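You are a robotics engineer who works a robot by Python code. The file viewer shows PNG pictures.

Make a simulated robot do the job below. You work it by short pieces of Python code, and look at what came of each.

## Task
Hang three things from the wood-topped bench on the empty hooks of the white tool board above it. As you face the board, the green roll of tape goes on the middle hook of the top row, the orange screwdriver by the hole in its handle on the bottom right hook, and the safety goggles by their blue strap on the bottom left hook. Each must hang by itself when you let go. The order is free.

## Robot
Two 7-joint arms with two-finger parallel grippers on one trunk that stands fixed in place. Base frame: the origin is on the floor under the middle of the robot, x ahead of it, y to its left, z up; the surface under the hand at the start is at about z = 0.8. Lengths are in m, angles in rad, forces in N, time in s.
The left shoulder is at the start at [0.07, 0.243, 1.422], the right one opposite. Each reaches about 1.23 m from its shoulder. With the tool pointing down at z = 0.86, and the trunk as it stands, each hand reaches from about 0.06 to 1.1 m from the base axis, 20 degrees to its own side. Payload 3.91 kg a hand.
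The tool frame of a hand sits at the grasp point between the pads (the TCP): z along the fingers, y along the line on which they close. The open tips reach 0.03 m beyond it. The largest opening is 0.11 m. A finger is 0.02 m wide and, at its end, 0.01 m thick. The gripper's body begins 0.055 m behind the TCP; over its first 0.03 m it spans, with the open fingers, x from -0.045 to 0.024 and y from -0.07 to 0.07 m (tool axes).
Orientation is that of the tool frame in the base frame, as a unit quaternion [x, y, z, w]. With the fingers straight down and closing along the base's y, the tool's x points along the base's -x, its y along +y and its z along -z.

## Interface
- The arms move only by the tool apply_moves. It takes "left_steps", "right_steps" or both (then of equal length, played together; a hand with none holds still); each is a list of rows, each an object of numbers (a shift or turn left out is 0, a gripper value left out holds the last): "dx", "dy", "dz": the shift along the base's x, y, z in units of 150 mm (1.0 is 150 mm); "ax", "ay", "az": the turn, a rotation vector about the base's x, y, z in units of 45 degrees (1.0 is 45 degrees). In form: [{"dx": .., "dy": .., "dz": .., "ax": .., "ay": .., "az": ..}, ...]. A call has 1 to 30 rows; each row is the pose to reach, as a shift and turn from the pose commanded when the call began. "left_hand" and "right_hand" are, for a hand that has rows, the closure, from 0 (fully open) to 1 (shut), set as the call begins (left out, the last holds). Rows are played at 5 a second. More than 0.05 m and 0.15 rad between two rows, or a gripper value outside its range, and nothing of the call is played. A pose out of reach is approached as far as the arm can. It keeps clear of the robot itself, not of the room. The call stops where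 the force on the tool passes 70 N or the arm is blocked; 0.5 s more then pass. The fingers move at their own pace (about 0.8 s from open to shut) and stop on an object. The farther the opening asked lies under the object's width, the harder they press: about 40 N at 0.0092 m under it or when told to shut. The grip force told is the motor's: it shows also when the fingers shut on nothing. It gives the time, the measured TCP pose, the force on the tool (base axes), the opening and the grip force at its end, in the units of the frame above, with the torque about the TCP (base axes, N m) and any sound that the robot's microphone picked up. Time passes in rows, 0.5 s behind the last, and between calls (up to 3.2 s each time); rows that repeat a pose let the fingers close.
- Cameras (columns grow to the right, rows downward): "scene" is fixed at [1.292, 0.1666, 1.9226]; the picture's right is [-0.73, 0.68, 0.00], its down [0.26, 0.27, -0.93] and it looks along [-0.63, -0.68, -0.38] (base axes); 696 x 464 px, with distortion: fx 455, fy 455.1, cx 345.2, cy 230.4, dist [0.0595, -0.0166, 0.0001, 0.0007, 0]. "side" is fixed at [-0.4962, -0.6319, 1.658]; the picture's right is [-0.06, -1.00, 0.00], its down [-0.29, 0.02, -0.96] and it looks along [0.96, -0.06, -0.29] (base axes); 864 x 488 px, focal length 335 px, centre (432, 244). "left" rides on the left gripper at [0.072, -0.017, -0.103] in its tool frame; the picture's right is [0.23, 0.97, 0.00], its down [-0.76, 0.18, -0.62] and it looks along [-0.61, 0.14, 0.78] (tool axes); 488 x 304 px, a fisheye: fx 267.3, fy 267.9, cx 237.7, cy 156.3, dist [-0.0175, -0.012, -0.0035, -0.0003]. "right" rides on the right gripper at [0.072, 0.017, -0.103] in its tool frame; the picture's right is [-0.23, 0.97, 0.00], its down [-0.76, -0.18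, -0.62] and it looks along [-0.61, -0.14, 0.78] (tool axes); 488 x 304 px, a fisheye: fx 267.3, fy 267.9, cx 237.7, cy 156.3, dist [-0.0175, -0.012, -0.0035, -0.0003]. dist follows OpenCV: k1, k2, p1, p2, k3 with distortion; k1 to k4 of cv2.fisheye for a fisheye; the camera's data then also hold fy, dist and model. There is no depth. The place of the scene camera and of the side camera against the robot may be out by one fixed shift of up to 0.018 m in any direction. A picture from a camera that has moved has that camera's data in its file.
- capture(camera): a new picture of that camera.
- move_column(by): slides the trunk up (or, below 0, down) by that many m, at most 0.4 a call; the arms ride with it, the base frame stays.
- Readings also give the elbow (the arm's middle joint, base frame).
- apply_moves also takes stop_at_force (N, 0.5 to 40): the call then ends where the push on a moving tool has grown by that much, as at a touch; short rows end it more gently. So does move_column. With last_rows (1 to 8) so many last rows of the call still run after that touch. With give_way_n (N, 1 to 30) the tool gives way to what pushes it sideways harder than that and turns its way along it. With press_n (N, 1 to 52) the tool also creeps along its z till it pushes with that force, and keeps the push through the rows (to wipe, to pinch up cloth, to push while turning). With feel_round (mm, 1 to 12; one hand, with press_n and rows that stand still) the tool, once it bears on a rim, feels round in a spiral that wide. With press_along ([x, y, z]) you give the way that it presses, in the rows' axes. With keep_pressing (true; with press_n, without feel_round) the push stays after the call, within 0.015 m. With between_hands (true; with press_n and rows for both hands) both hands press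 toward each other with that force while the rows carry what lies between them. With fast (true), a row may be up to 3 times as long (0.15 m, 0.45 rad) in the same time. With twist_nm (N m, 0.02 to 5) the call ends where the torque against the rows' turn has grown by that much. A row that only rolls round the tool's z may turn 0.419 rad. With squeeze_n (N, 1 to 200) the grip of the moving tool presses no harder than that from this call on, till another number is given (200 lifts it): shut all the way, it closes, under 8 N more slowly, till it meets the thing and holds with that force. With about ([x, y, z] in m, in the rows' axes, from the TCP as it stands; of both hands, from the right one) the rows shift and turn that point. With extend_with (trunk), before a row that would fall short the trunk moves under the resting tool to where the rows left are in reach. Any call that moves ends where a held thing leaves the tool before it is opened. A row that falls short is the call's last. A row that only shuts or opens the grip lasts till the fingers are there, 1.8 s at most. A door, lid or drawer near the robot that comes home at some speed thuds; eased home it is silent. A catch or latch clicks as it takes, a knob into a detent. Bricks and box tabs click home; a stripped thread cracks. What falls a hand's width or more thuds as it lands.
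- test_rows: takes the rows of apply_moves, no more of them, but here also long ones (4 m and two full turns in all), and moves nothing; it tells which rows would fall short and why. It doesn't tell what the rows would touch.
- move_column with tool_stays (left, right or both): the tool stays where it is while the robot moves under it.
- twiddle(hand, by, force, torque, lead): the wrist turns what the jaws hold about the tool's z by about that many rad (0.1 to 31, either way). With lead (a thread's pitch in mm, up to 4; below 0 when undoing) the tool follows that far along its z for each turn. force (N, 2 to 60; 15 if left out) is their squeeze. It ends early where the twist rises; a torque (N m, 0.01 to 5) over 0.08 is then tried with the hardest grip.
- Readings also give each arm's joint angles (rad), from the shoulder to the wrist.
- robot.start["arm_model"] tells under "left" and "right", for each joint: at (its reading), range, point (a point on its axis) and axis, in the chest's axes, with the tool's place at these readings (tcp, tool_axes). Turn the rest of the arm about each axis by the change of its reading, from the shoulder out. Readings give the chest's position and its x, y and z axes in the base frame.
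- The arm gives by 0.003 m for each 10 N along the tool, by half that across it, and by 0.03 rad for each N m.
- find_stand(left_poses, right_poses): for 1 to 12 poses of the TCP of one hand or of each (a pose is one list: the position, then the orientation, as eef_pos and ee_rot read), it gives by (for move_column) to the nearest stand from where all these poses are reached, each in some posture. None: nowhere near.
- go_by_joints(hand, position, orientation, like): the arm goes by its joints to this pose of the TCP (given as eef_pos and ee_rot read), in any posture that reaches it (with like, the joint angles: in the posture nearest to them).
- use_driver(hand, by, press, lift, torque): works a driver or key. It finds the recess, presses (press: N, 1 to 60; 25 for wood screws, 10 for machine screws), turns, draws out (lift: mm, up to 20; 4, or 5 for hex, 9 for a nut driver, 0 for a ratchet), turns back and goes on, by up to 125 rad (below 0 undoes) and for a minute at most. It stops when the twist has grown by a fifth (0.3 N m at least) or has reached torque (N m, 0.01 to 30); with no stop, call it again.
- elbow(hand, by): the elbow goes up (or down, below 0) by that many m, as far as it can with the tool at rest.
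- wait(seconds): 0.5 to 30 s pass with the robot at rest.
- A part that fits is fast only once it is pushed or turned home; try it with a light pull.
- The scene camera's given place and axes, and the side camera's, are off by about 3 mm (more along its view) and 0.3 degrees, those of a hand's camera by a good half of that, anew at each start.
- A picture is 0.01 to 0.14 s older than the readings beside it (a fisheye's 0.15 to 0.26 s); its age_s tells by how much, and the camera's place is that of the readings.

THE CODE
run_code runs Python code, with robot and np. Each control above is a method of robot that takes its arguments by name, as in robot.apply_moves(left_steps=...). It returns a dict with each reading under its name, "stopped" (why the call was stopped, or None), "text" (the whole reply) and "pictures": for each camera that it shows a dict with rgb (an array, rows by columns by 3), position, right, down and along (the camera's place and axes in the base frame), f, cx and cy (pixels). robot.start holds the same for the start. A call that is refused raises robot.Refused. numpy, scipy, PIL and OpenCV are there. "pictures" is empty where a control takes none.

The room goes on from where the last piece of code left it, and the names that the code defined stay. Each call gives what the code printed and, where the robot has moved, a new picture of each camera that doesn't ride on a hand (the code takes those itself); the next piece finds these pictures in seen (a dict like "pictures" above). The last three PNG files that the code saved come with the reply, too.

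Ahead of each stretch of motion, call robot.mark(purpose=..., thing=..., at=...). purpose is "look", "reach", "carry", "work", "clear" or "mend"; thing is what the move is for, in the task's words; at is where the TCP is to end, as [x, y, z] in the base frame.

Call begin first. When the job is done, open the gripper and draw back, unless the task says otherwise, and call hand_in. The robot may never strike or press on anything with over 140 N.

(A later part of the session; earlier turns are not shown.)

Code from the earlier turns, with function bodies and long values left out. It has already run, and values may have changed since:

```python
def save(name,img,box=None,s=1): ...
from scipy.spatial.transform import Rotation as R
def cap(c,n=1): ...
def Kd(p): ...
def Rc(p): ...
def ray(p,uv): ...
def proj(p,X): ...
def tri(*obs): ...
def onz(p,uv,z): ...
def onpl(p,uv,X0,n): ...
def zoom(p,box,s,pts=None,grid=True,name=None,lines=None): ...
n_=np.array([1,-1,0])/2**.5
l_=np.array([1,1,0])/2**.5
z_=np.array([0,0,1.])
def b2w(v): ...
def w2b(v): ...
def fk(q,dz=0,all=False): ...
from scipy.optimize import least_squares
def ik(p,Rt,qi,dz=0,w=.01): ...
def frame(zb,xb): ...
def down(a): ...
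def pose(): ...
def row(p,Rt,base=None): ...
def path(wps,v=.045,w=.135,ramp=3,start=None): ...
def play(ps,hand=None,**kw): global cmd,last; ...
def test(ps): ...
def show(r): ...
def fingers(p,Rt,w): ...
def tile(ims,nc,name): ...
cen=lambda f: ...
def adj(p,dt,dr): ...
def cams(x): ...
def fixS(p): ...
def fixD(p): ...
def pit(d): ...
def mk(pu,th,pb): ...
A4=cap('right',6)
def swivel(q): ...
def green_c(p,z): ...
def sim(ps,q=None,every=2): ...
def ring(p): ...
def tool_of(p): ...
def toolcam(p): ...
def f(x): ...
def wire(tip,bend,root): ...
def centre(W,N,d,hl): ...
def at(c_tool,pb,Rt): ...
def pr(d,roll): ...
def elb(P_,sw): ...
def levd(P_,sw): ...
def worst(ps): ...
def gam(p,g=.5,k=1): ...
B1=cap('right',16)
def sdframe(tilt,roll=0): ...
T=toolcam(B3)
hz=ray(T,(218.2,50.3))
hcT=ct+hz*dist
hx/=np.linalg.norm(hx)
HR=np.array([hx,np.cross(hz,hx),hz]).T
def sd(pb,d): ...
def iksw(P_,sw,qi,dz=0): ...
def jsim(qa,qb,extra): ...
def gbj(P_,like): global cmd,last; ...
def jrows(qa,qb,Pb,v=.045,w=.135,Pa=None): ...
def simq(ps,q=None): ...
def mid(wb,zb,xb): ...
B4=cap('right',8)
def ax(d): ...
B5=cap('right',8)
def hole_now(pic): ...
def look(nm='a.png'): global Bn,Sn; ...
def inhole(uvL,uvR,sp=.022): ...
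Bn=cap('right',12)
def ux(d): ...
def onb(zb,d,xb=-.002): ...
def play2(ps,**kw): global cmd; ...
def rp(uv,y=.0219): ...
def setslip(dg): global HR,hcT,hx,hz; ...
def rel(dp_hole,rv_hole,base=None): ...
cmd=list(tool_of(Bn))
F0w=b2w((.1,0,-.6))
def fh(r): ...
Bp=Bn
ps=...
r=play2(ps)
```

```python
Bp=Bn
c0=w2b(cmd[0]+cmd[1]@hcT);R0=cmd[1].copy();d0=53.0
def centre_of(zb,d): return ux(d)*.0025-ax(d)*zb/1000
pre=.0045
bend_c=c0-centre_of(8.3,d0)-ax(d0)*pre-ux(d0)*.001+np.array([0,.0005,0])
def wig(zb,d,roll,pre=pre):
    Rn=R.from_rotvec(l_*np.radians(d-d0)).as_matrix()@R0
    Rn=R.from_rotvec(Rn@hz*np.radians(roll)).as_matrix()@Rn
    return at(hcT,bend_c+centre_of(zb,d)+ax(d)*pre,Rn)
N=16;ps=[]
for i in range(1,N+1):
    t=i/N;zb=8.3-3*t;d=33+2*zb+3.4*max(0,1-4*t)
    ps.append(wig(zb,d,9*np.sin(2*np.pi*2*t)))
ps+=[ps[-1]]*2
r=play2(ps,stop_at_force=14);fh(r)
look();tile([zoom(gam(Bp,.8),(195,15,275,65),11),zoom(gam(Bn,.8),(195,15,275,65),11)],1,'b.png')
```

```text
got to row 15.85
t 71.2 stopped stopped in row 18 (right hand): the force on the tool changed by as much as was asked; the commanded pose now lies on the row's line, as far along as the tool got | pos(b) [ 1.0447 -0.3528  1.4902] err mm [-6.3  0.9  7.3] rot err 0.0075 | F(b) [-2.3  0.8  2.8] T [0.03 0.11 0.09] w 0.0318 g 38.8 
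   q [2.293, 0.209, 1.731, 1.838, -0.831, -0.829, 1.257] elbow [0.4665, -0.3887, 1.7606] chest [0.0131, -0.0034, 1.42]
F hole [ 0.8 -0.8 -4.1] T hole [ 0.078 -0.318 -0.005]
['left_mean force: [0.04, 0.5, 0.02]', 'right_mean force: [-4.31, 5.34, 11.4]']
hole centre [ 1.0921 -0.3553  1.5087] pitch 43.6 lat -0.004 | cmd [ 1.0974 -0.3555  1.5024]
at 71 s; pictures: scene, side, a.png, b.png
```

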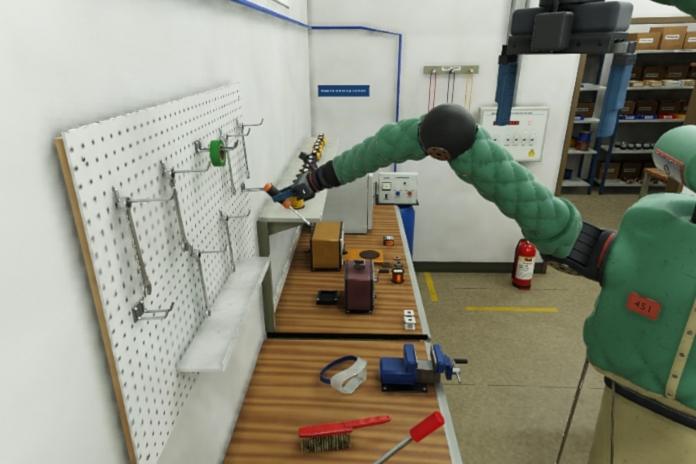

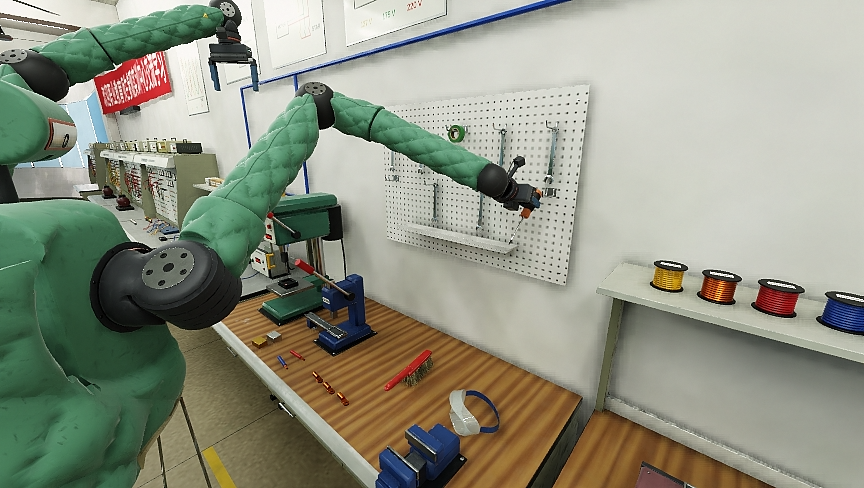

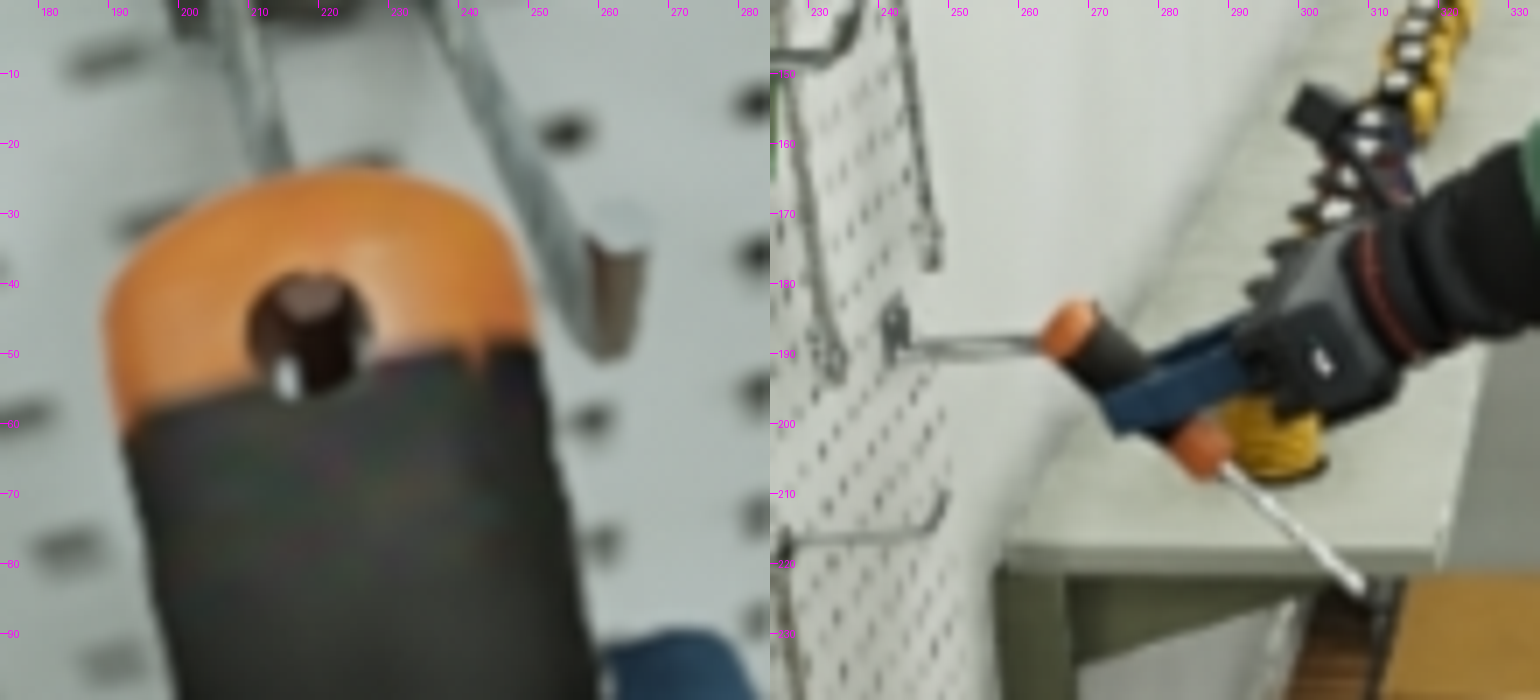

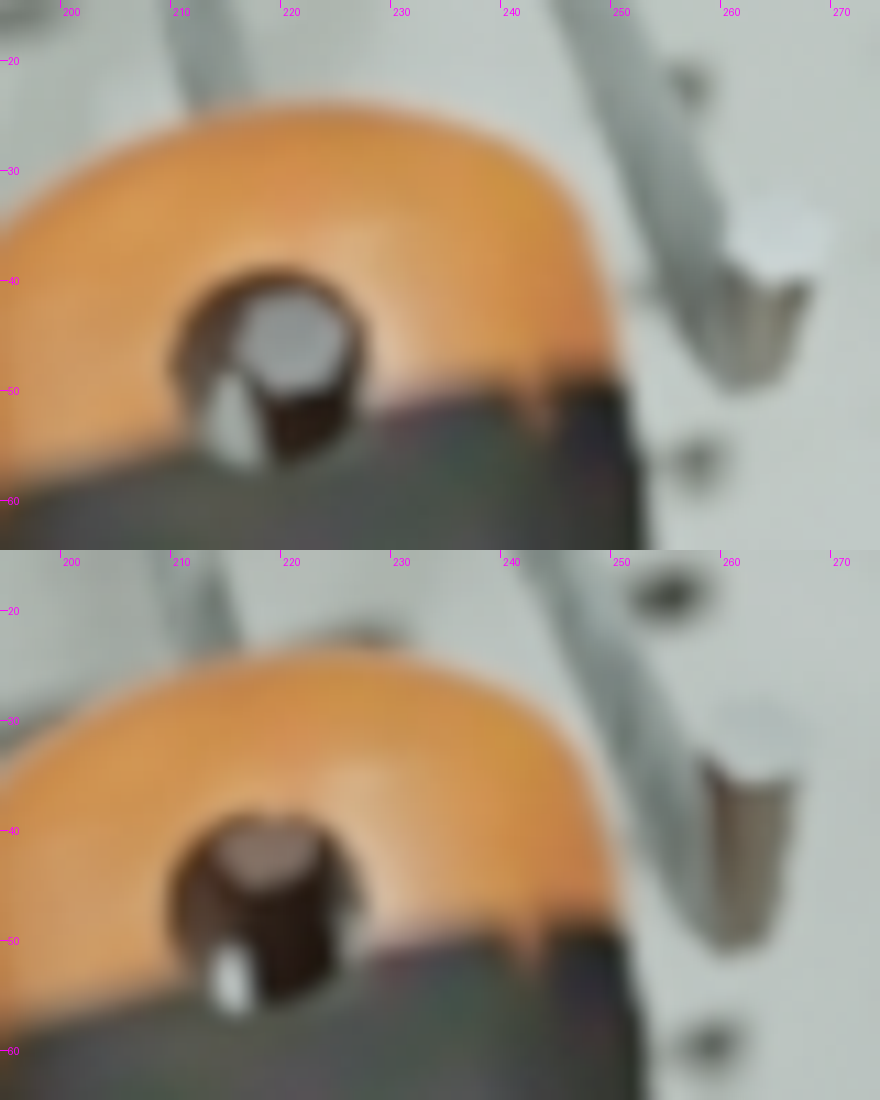

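```python
from scipy import ndimage as ndi
def dots(p):
    im=p['rgb'].astype(float);g=im.mean(2);bg=ndi.grey_closing(g,size=(17,17));d=(bg-g)/bg
    sat=(im.max(2)-im.min(2))
    bad=ndi.binary_dilation((ndi.gaussian_filter(sat,1)>32)|(bg<120),iterations=5)
    lab,n=ndi.label(d>.13);out=[]
    for i,s in enumerate(ndi.find_objects(lab)):
        m=lab[s]==i+1
        if m.sum()<5 or m.sum()>130 or bad[s][m].any() or s[0].start==0 or s[1].start==0: continue
        w=(d[s]-.13)*m;yy,xx=np.mgrid[s];out.append(((w*xx).sum()/w.sum(),(w*yy).sum()/w.sum()))
    return np.array(out)
def onboard(p,uv):
    v=ray(p,uv);t=(1.178-p['position']@n_)/(v@n_);return w2b(p['position']+v*t[:,None]),t
X,t=onboard(B4,dots(B4));m=(t>0)&(t<.42)&(X[:,2]>1.33)&(X[:,1]>-.45)
for k in (1,2):
    pp=np.arange(.024,.027,.00002);a=np.array([np.exp(2j*np.pi*X[m,k]/q).mean() for q in pp]);i=np.abs(a).argmax();print(k,pp[i],abs(a[i]),m.sum())
def pnp(p,ph,pitch):
    uv=dots(p);x=np.zeros(6)
    for it in range(3):
        X,t=onboard(adj(p,x[:3],x[3:]),uv);G=X.copy();G[:,1:]=np.round((X[:,1:]-ph)/pitch)*pitch+ph
        m=(t>0)&(t<.42)&(X[:,2]>1.33)&(X[:,1]>-.45)&(np.linalg.norm(G-X,axis=1)<(.007 if it==0 else .003))
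        s=least_squares(lambda x:(proj(adj(p,x[:3],x[3:]),b2w(G[m]))-uv[m]).ravel(),x,loss='soft_l1',f_scale=.4,x_scale=[1e-3]*3+[3e-3]*3);x=s.x
    print(m.sum(),'rms',np.sqrt((s.fun**2).mean()).round(2),w2b(x[:3])*1000,np.degrees(w2b(x[3:])))
    return adj(p,x[:3],x[3:])
PITCH=.0254
ph=np.array([np.angle(np.exp(2j*np.pi*X[m,k]/PITCH).mean())/2/np.pi*PITCH for k in (1,2)]);print(ph)
B8=cap('right',12)
C4,C5,C7,C8=[pnp(p,ph,PITCH) for p in (B4,B5,Bp,B8)]
zoom(gam(B8,1.3,1.15),(195,15,275,65),16,name='a.png')
```

```text
1 0.025399999999999943 0.9945453642163029 104
2 0.02527999999999995 0.9943621951014058 104
[-0.0118 -0.0051]
104 rms 0.32 [-0.1521 -0.7265  0.4308] [0.1098 0.097  0.0815]
65 rms 0.27 [-2.9997 -1.8982  2.3653] [ 0.0123  0.154  -0.4524]
72 rms 0.31 [-0.2152  0.0456  1.1529] [0.1278 0.1153 0.0224]
74 rms 0.31 [ 0.0391 -0.6944  1.4602] [ 0.1374  0.068  -0.0507]
at 71 s; pictures: a.png
```

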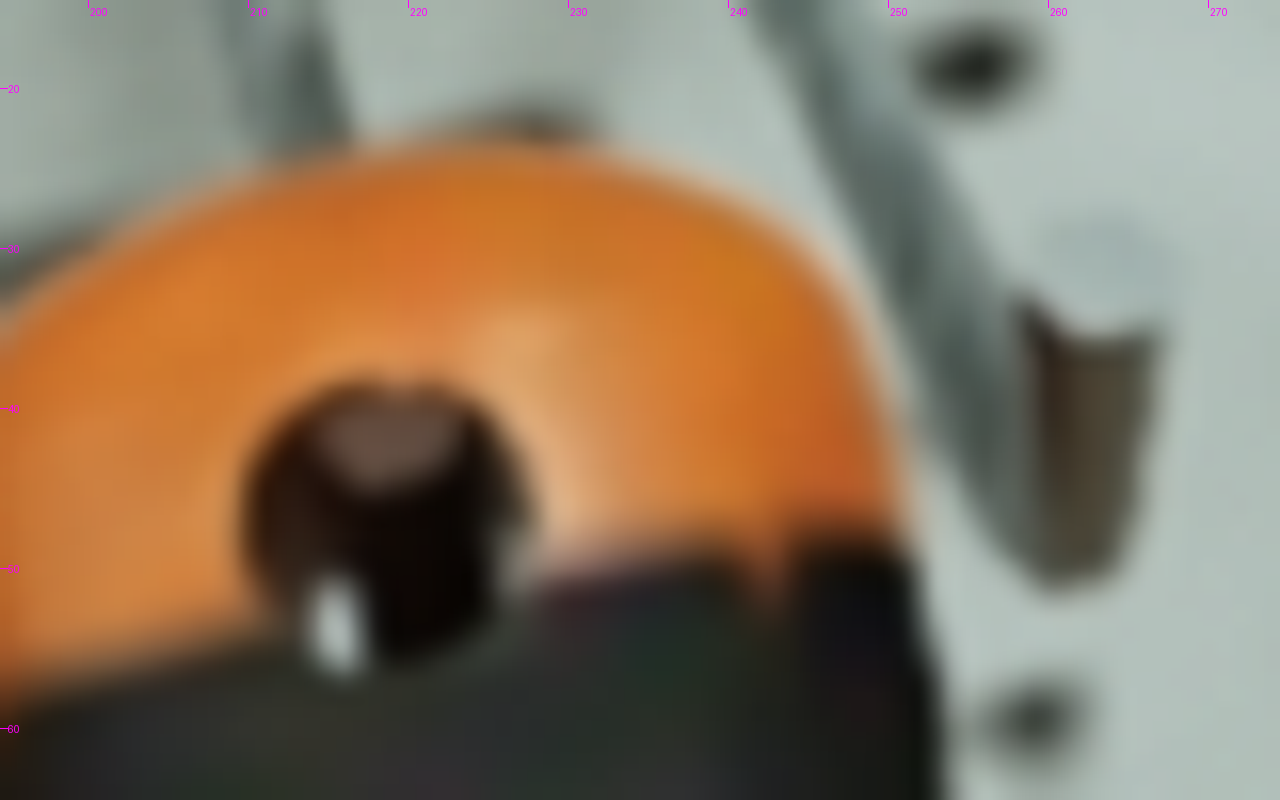

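```python
obs=[(C4,0,0,(307.3,28.5)),(C4,0,1,(330.5,25)),(C4,1,0,(306.3,45.8)),(C4,1,1,(328.3,42.2)),(C4,2,0,(280,39)),(C4,2,1,(297.5,35.7)),
(C5,0,0,(217.3,51)),(C5,0,1,(252.3,43)),(C7,0,0,(220.7,45.4)),(C7,0,1,(265,36.2)),(C7,1,1,(261.5,46.5)),(C8,0,1,(263.2,31.6)),(C8,0,0,(218.6,41.2)),(C8,1,1,(261,47.7))]
def hk(x,i,j): return b2w(([x[0],x[2],1.174][i],x[5]-j*x[6],[x[1],x[3],x[4]][i]))
s=least_squares(lambda x:np.concatenate([proj(p,hk(x,i,j))-uv for p,i,j,uv in obs]),[1.086,1.521,1.095,1.504,1.499,-.356,.022],x_scale=1e-3);xh=s.x;print(xh,s.fun.round(1))
print('tip len',np.hypot(xh[0]-xh[2],xh[1]-xh[3]),'angle',np.degrees(np.arctan2(xh[1]-xh[3],xh[2]-xh[0])),'shank',np.degrees(np.arctan2(xh[3]-xh[4],1.174-xh[2])))
def state(C):
    p,Rt=tool_of(C);Hw=Rt@HR;c=p+Rt@hcT;a=w2b(Hw[:,2])
    print('centre',w2b(c),'pitch',round(np.degrees(np.arctan2(-a[2],a[0])),1),'tip',(Hw.T@(hk(xh,0,0)-c)*1000).round(1),'bend',(Hw.T@(hk(xh,1,0)-c)*1000).round(1))
setslip(0);state(C5);setslip(4.5);state(C7);setslip(6);state(C8)
p,Rt=tool_of(C8);S8=fixS(cap('scene',10));D8=fixD(cap('side',10))
Q=[p+Rt@(hcT-hx*s) for s in (0,.095,.19)]
tile([zoom(S8,(250,170,320,235),11,pts=proj(S8,Q)),zoom(D8,(490,180,560,250),10,pts=proj(D8,Q))],2,'a.png')
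```

```text
[ 1.0855  1.5213  1.0939  1.5043  1.499  -0.3567  0.0221] [-0.6 -0.1 -0.5 -0.2 -0.2  0.2 -0.1 -0.2  0.1  0.1  0.3 -0.1  0.1  0.2 -0.1  0.1  0.3  0.1  0.2 -0.3  0.3 -0.  -0.1  0.3  0.1 -0.1 -0.1  0. ]
tip len 0.018987456550963715 angle 63.860354132907325 shank 3.7186234280111172
near mouth px [218.2  50.3] far [218.2  50.3]
centre [ 1.0724 -0.3572  1.545 ] pitch 60.1 tip [-0.4 -0.6 27.1] bend [-1.7 -0.6 46. ]
near mouth px [218.4731  48.0452] far [219.373   52.5095]
centre [ 1.0917 -0.3551  1.5112] pitch 52.1 tip [  1.3   1.5 -11.8] bend [-2.5  1.6  6.8]
near mouth px [218.5909  47.4171] far [219.7681  53.3087]
centre [ 1.0925 -0.3559  1.5096] pitch 44.7 tip [  3.4   0.8 -13.2] bend [-2.8  0.7  4.7]
at 71 s; pictures: a.png
```

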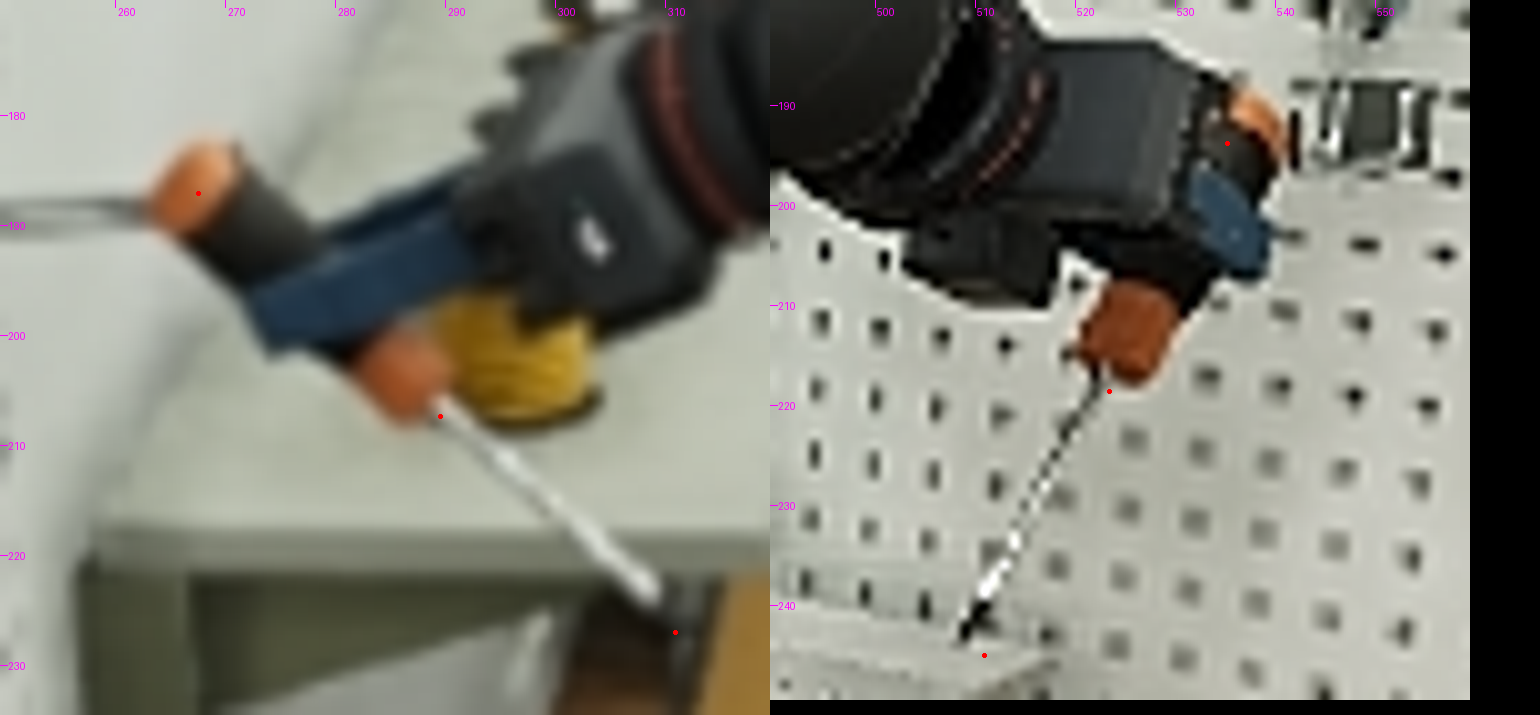

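```python
cmd=list(tool_of(C8))
bendW=hk(xh,1,0)
def rock(dp,cycles,amp=8,per=8):
    N=cycles*per;out=[];c=cmd[0]+cmd[1]@hcT
    for i in range(1,N+1):
        t=i/N;M=R.from_rotvec(l_*np.radians(dp*t)).as_matrix();Rn=M@cmd[1];cn=bendW+M@(c-bendW)
        Rn=R.from_rotvec(Rn@hz*np.radians(amp*np.sin(2*np.pi*cycles*t))).as_matrix()@Rn
        out.append((cn-Rn@hcT,Rn))
    return out
def look2():
    global Cn
    look();Cn=pnp(Bn,ph,PITCH);state(Cn)
    zoom(gam(Bn,.9),(190,10,280,70),13,name='b.png',pts=proj(T,[hcT-hz*.016]))
r=play2(rock(-8.5,2),press_n=12,press_along=list(map(float,b2w(ax(40)))));fh(r);print(r['text'][-330:])
look2()
```

```text
t 74.8 stopped None | pos(b) [ 1.046  -0.3532  1.4848] err mm [-2.2  0.6  1.2] rot err 0.018 | F(b) [-7.   2.5  9. ] T [-0.28  0.2   0.51] w 0.0318 g 37.1 
   q [2.224, 0.22, 1.733, 1.866, -0.588, -0.944, 1.14] elbow [0.4874, -0.3969, 1.7299] chest [0.011, -0.0019, 1.4201]
F hole [  3.5  -2.5 -11.4] T hole [ 0.217 -0.798 -0.409]
[]
les: [2.224, 0.22, 1.733, 1.866, -0.588, -0.944, 1.14]
right_elbow: [0.4874, -0.3969, 1.7299]
right joints allow a turn about the tool's z of: [2.967, -6.283]
trunk travel left (down, up): [-0.866, 0.074]
chest position: [0.011, -0.0019, 1.4201]
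chest axes: [[1.0, -0.0001, -0.0078], [0.0001, 1.0, 0.0009], [0.0078, -0.0009, 1.0]]
hole centre [ 1.0904 -0.3545  1.5126] pitch 36.1 lat 0.0 | cmd [ 1.0917 -0.3559  1.5093]
11 rms 0.72 [11.1041  5.9129 11.2128] [-1.1788  3.3351 -0.66  ]
centre [ 1.0971 -0.3515  1.5167] pitch 39.4 tip [ -3.9   5.3 -11.8] bend [-11.8   4.7   5.5]
at 75 s; pictures: scene, side, a.png, b.png
```

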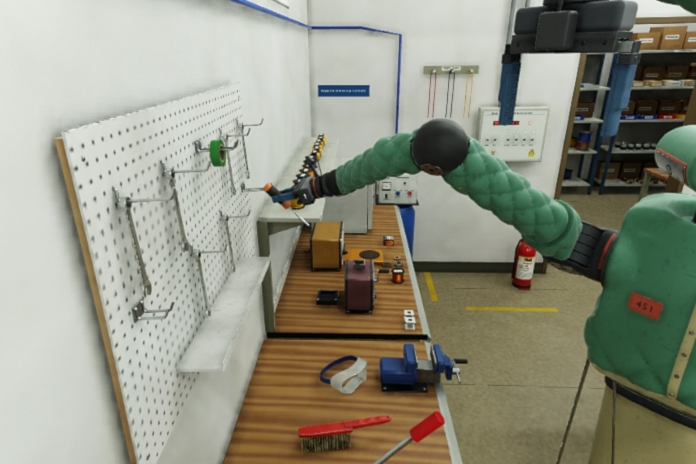

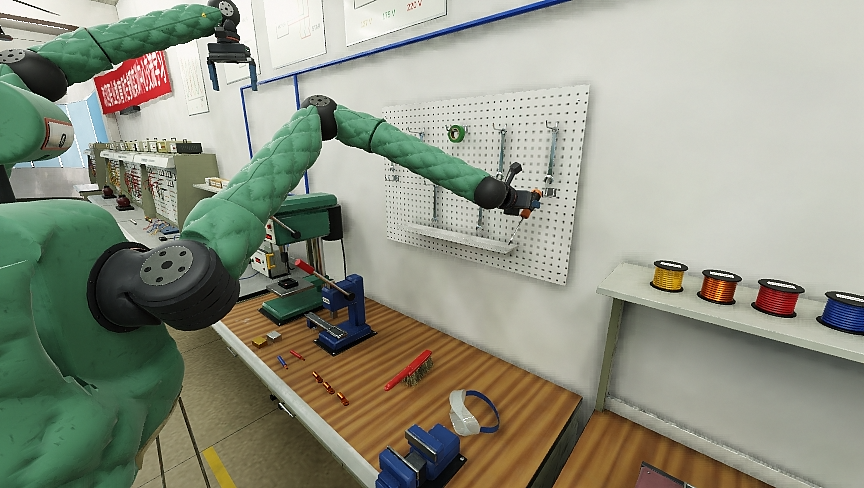

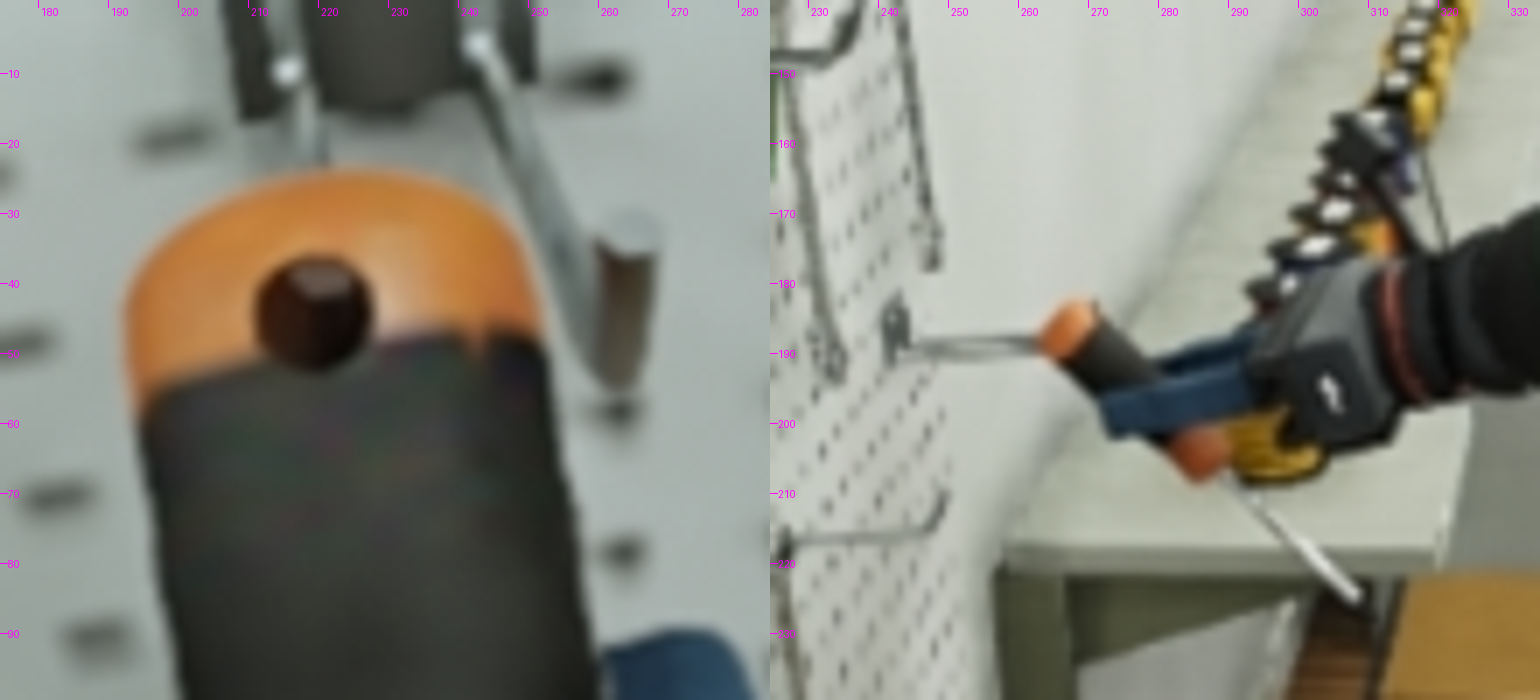

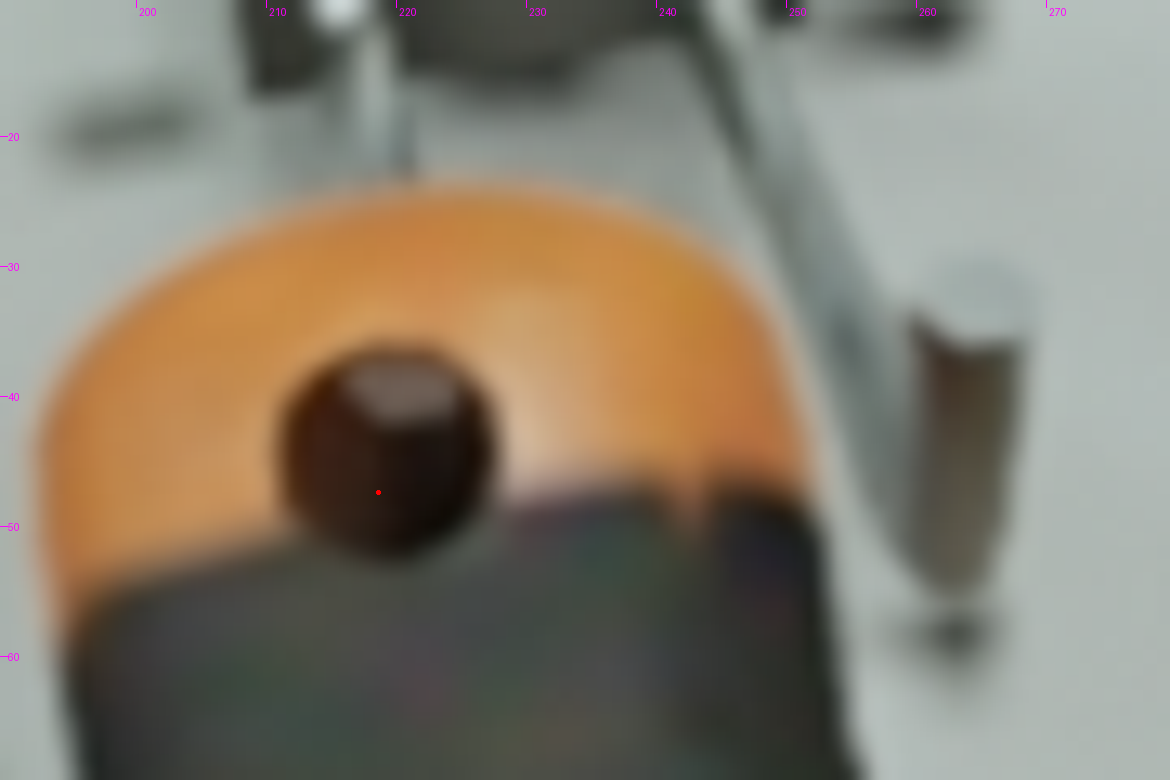

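```python
B9=cap('right',12);hole_now(B9)
C9=pnp(B9,ph,PITCH)
S9=fixS(cap('scene',10));D9=fixD(cap('side',10))
for sl in (12,13.5,15): setslip(sl);state(C9)
setslip(13.5)
p,Rt=tool_of(C9);Q=[p+Rt@(hcT-hx*s) for s in (0,.095,.19)]
tile([zoom(S8,(250,170,320,235),11),zoom(S9,(250,170,320,235),11,pts=proj(S9,Q)),zoom(D8,(490,180,560,250),10),zoom(D9,(490,180,560,250),10,pts=proj(D9,Q))],2,'a.png')
zoom(gam(B9,.8),(140,0,330,200),6,name='b.png',pts=proj(C9,[hk(xh,i,j) for i in range(3) for j in range(2)]))
```

```text
hole centre [ 1.0904 -0.3545  1.5126] pitch 36.1 lat 0.0 | cmd [ 1.0917 -0.3559  1.5093]
13 rms 0.88 [6.6448 7.694  6.4984] [-1.5257  1.8795 -0.8373]
near mouth px [219.185  45.499] far [221.3631  56.7955]
centre [ 1.0974 -0.3512  1.5125] pitch 43.9 tip [ -2.    5.9 -14.5] bend [-8.4  5.3  3.4]
near mouth px [219.3622  45.1634] far [221.7646  57.7357]
centre [ 1.098  -0.3513  1.5118] pitch 45.4 tip [ -2.3   5.8 -15.3] bend [-8.3  5.2  2.7]
near mouth px [219.5501  44.8833] far [222.1667  58.7018]
centre [ 1.0986 -0.3515  1.5111] pitch 46.9 tip [ -2.6   5.7 -16.2] bend [-8.2  5.1  1.9]
near mouth px [219.3622  45.1634] far [221.7646  57.7357]
at 75 s; pictures: a.png, b.png
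```

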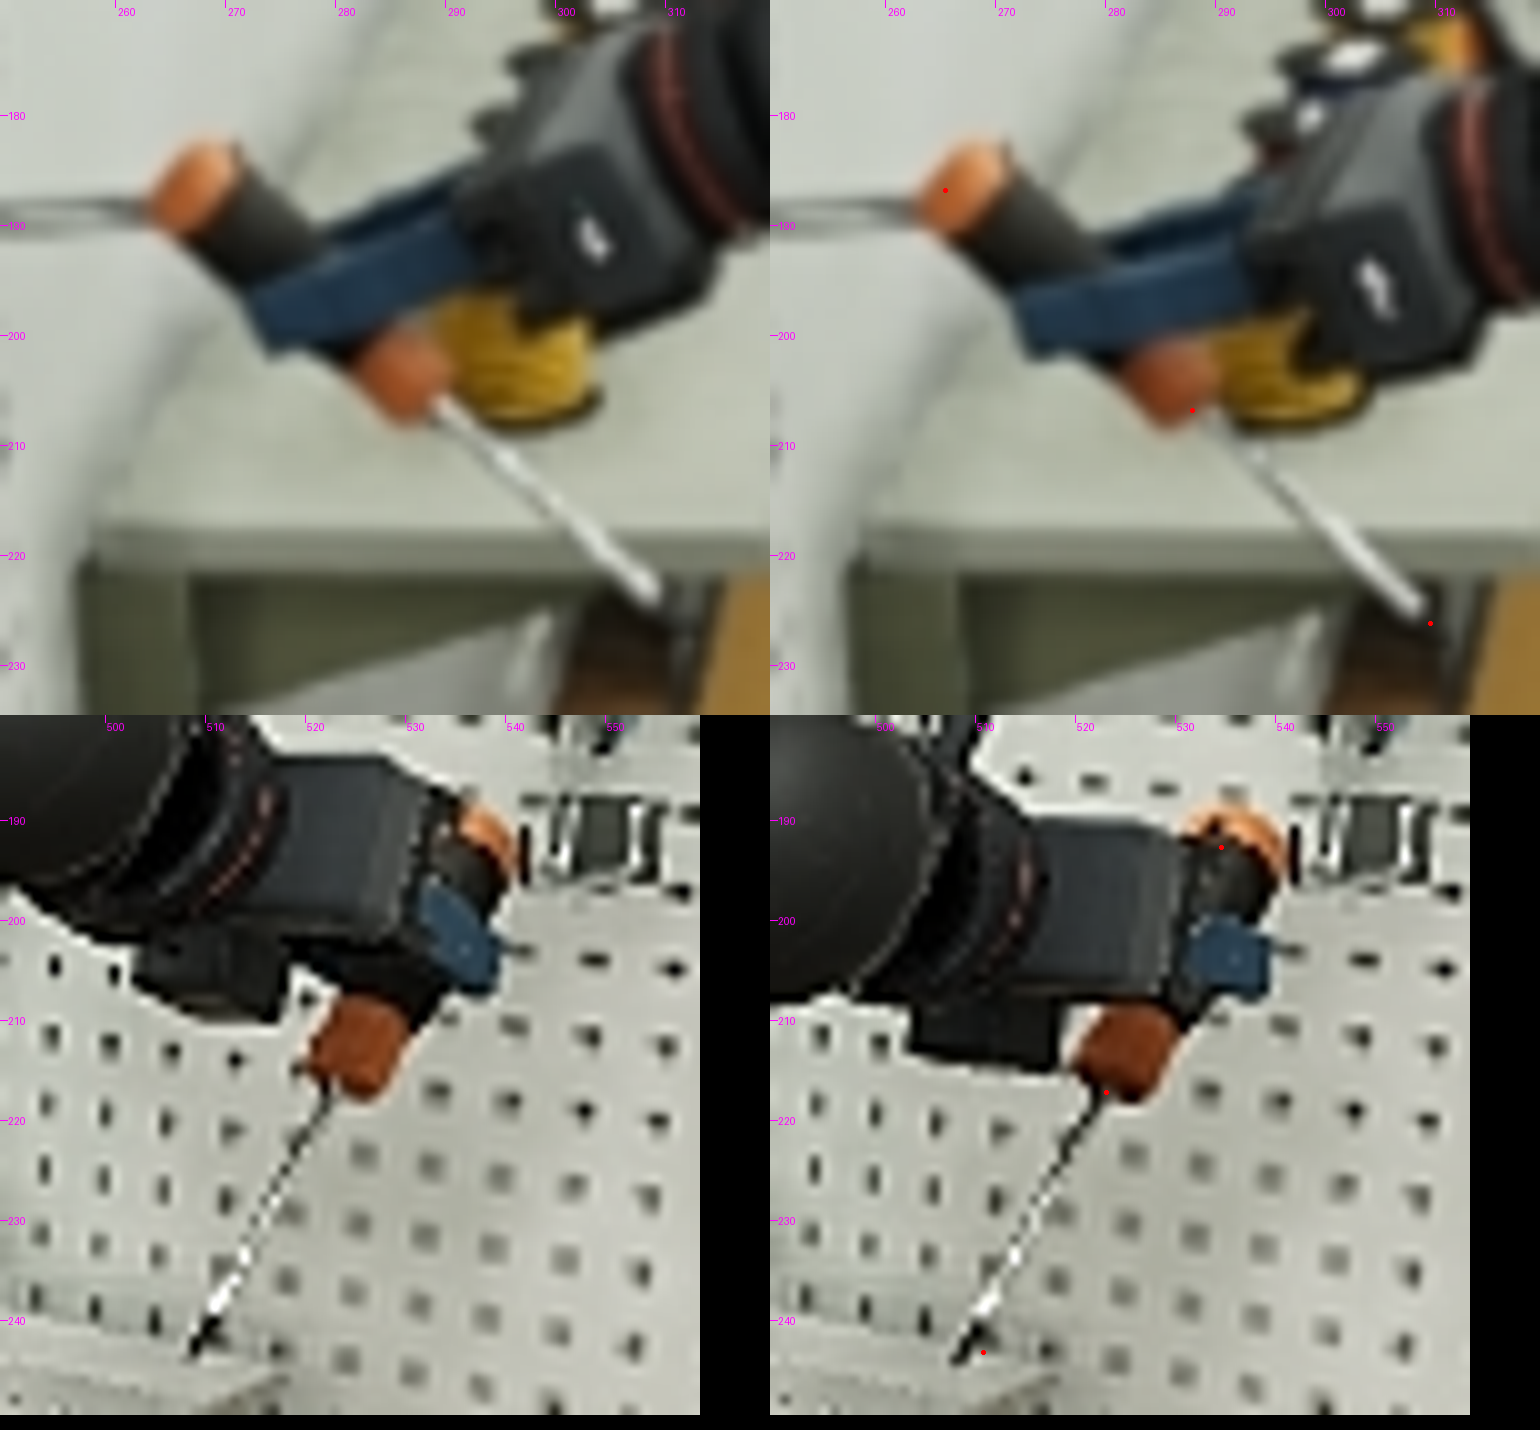

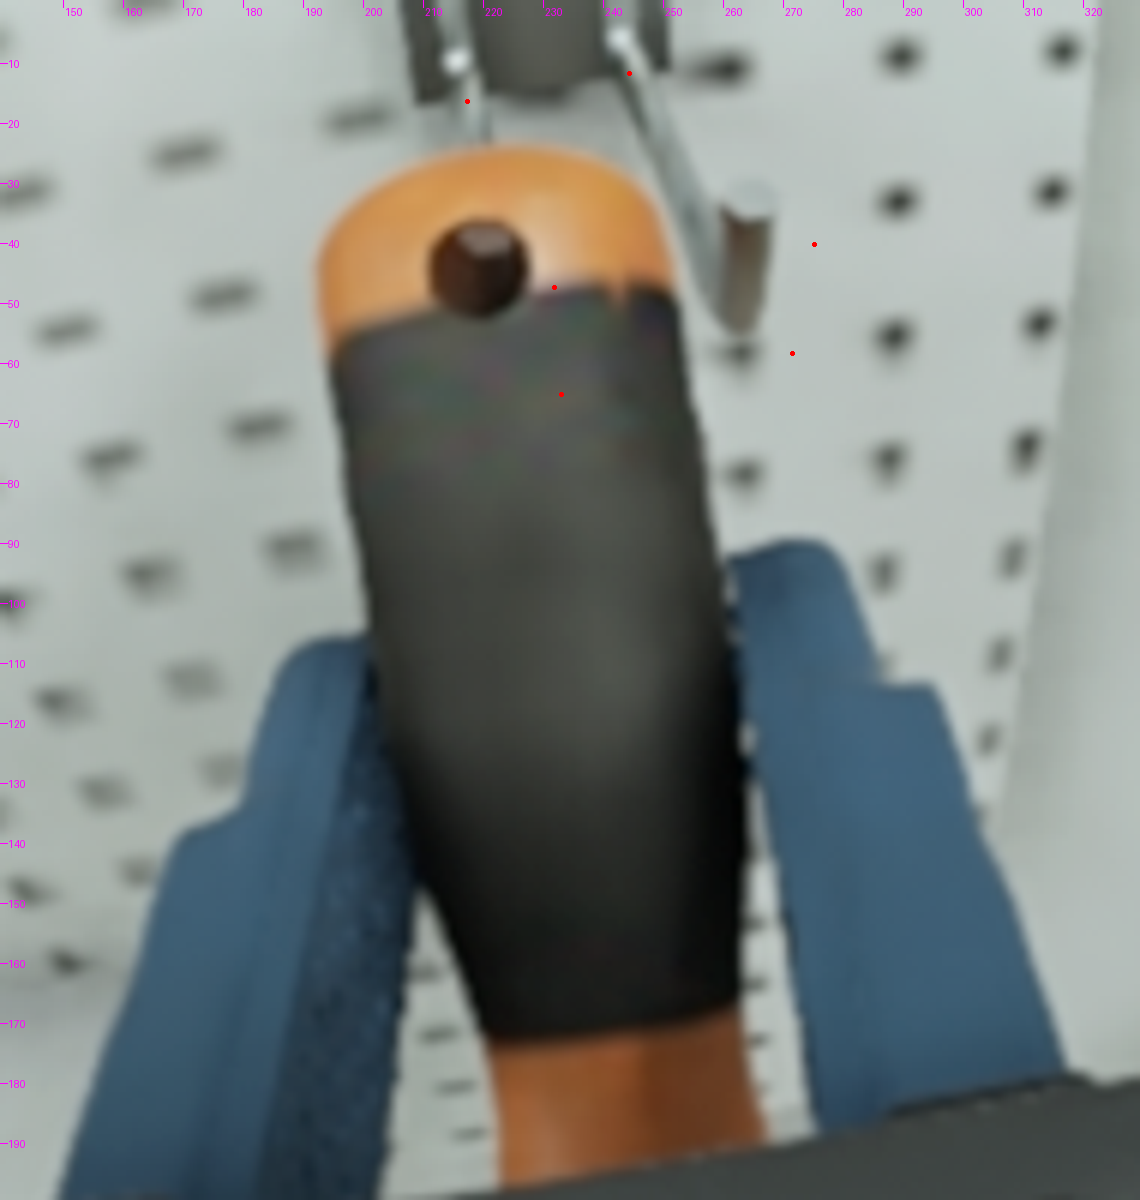

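```python
def pnp2(p):
    uv=dots(p);best=None
    for a in np.arange(-.04,.041,.01):
        for b in np.arange(-.04,.041,.01):
            q=adj(p,np.zeros(3),l_*a+z_*b);X,t=onboard(q,uv);m=(t>0)&(t<.42)&(X[:,2]>1.33)&(X[:,1]>-.45)
            sc=np.cos(2*np.pi*(X[m,1:]-ph)/PITCH).mean()
            if best is None or sc>best[0]: best=(sc,q,a,b)
    print(best[0],best[2:]);return pnp(best[1],ph,PITCH)
C9=pnp2(B9)
for sl in (11,12.5,14): setslip(sl);state(C9)
setslip(12.5)
cmd=list(tool_of(C9))
ps=[];c=cmd[0]+cmd[1]@hcT
for i in range(1,17):
    t=i/16;M=R.from_rotvec(l_*np.radians(2.2*min(1,i/3))).as_matrix();Rn=M@cmd[1]
    Rn=R.from_rotvec(Rn@hz*np.radians(-10*np.sin(4*np.pi*t))).as_matrix()@Rn;ps.append((c-Rn@hcT,Rn))
if np.linalg.norm(w2b(c)-(1.0925,-.356,1.5095))<.004:
    r=play2(ps,press_n=12,press_along=list(map(float,b2w(ax(43)))));fh(r)
    look();C10=pnp2(Bn);state(C10)
    zoom(gam(Bn,.9),(190,10,280,70),13,name='b.png',pts=[proj(T,hcT-hz*.016)]+list(proj(C10,[hk(xh,0,1),hk(xh,1,1)])))
```

```text
0.4953462952529327 (np.float64(0.040000000000000015), np.float64(0.010000000000000009))
72 rms 0.33 [ 0.5615 -1.8602  1.0808] [-2.5711 -1.4241  1.779 ]
near mouth px [219.073   45.7542] far [221.096   56.1834]
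centre [ 1.0922 -0.3551  1.5097] pitch 41.9 tip [  4.1   1.8 -12.8] bend [-3.   1.4  4.8]
near mouth px [219.2429  45.3809] far [221.4968  57.106 ]
centre [ 1.0929 -0.3552  1.509 ] pitch 43.4 tip [  3.8   1.7 -13.8] bend [-2.9  1.3  4. ]
near mouth px [219.4237  45.0639] far [221.8985  58.0549]
centre [ 1.0935 -0.3553  1.5083] pitch 44.9 tip [  3.4   1.6 -14.8] bend [-2.7  1.2  3.1]
near mouth px [219.2429  45.3809] far [221.4968  57.106 ]
t 78.7 stopped None | pos(b) [ 1.0452 -0.3524  1.4869] err mm [ 0.1  3.9 -1.5] rot err 0.0907 | F(b) [-8.3  1.   8.8] T [ 0.58 -0.23  0.3 ] w 0.0312 g 36.8 
   q [2.229, 0.216, 1.728, 1.862, -0.632, -0.925, 1.19] elbow [0.485, -0.395, 1.7345] chest [0.0107, -0.0023, 1.4201]
F hole [  0.6  -0.9 -12.6] T hole [ 0.614 -0.361  0.238]
[]
hole centre [ 1.0928 -0.3557  1.5076] pitch 44.0 lat 0.009 | cmd [ 1.0929 -0.3552  1.509 ]
0.9676822435521467 (np.float64(6.938893903907228e-18), np.float64(6.938893903907228e-18))
74 rms 0.34 [ 0.2281 -0.7053  1.4464] [0.2661 0.1611 0.0191]
centre [ 1.0928 -0.356   1.5087] pitch 44.1 tip [  4.    0.4 -14. ] bend [-2.4  0.8  3.9]
at 79 s; pictures: scene, side, a.png, b.png
```

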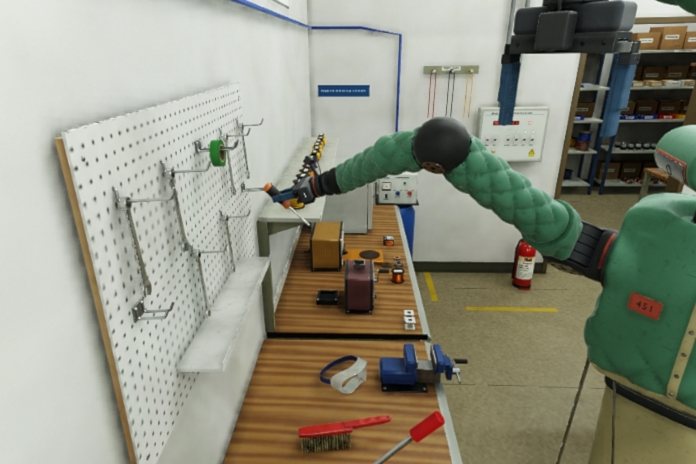

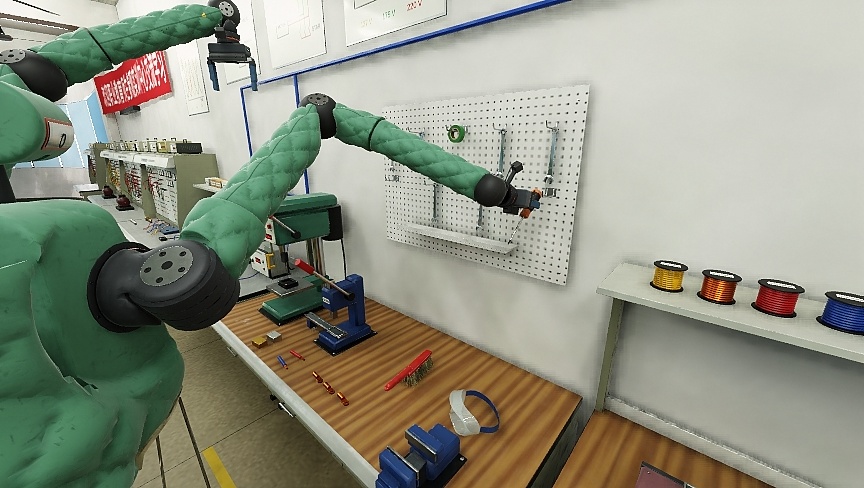

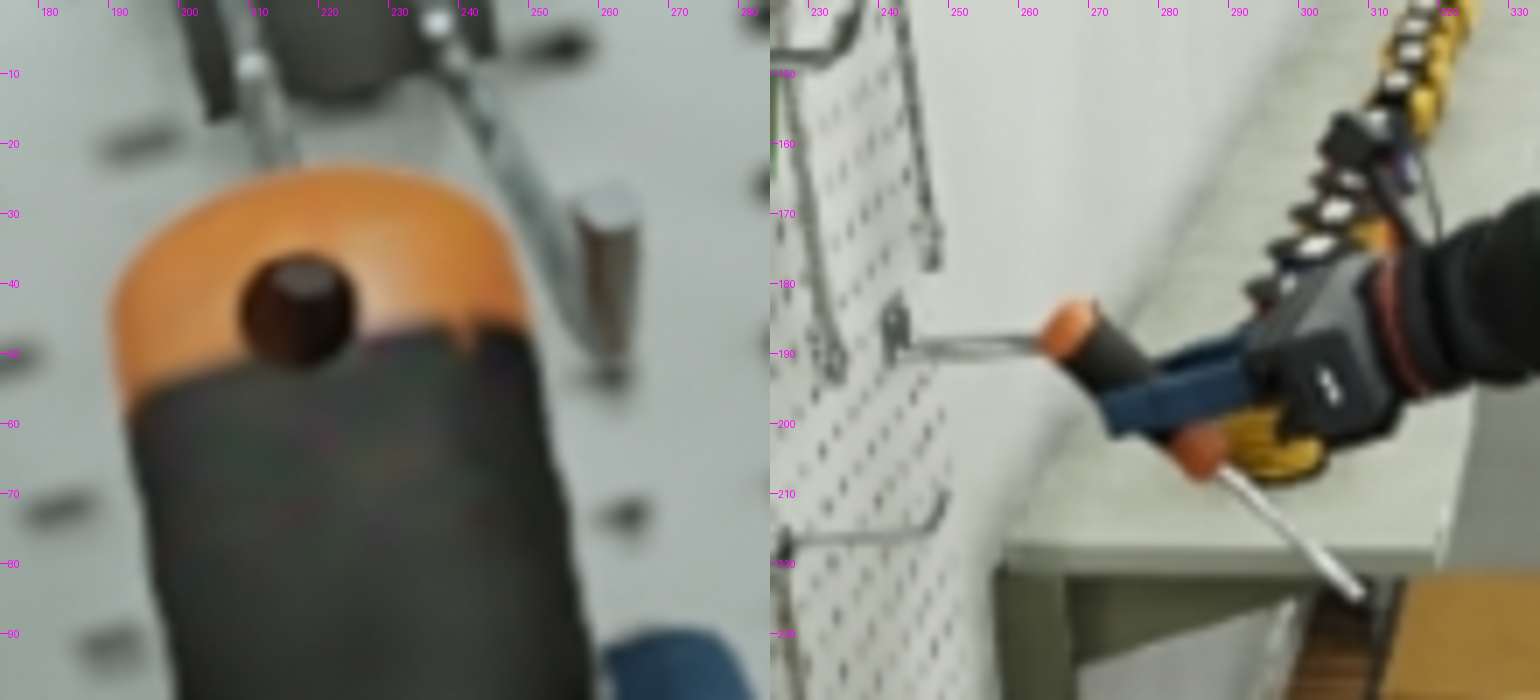

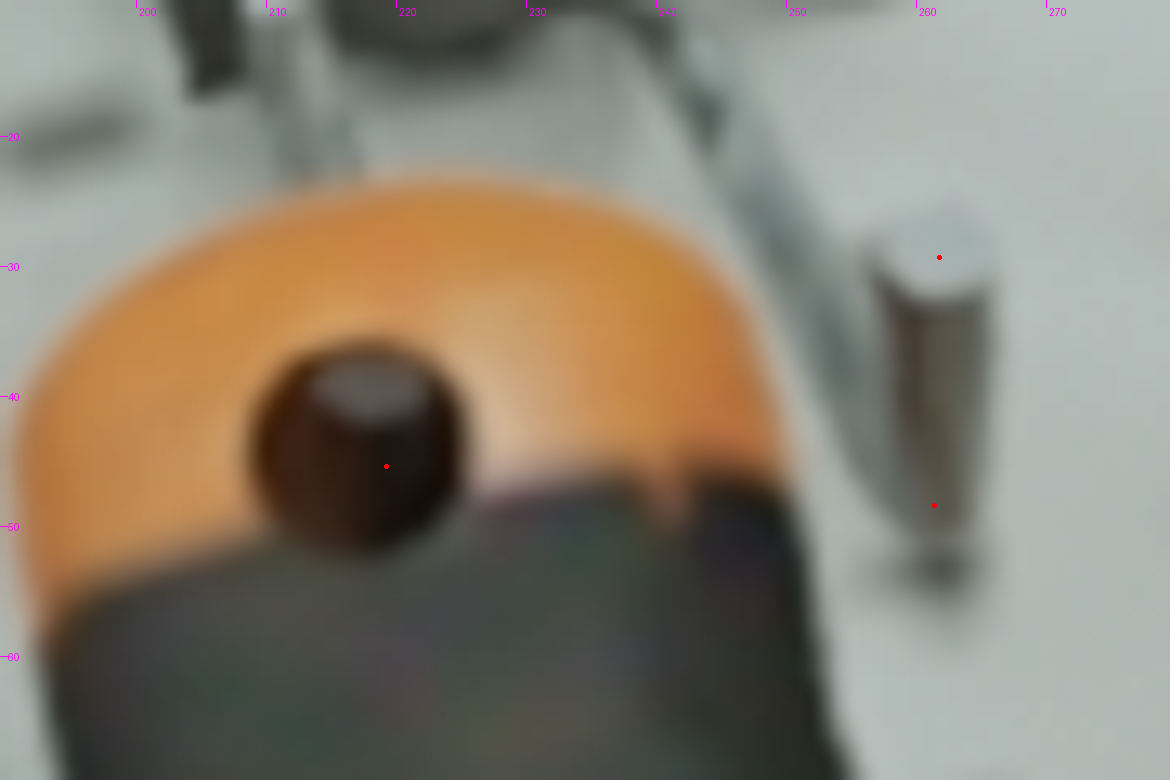

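```python
cmd=list(tool_of(Bn))
mk('clear','orange screwdriver',(.955,-.342,1.52))
play([tuple(cmd)],hand=0.42)
Sa=fixS(cap('scene',4))
play(path([(cmd[0]-cmd[1][:,2]*.09+z_*.008,cmd[1])],v=.03,ramp=2))
cap('right',3);B11=cap('right',4);Sb=fixS(cap('scene',6));Db=fixD(cap('side',6))
tile([zoom(Sa,(235,160,335,240),7),zoom(Sb,(235,160,335,240),7),zoom(Db,(480,170,580,250),7),zoom(B11,(140,0,340,160),3.5)],2,'a.png')
tile([zoom(gam(A4,.8),(320,70,440,185),6),zoom(gam(B1,.8),(30,100,200,220),4.3),zoom(Sb,(312,345,374,400),12),zoom(Db,(442,382,504,440),12)],2,'b.png')
```

```text
t 80.0 stopped None | pos(b) [ 1.0454 -0.3527  1.4866] err mm [-0.3  0.2  0.9] rot err 0.0026 | F(b) [-0.3  0.3  0.8] T [0.   0.   0.01] w 0.0634 g 0.1 
   q [2.234, 0.211, 1.724, 1.871, -0.634, -0.932, 1.187] elbow [0.4843, -0.3908, 1.7367] chest [0.0135, -0.0048, 1.4201]
t 82.0 stopped None | pos(b) [ 0.9593 -0.341   1.5174] err mm [-0.9  1.  -2.5] rot err 0.0185 | F(b) [0.1 0.5 0.4] T [ 0.04 -0.    0.  ] w 0.0634 g 0.1 
   q [2.297, 0.105, 1.655, 2.053, -0.7, -0.998, 1.161] elbow [0.4715, -0.3367, 1.7714] chest [0.0119, -0.0048, 1.4193]
at 82 s; pictures: scene, side, a.png, b.png
```

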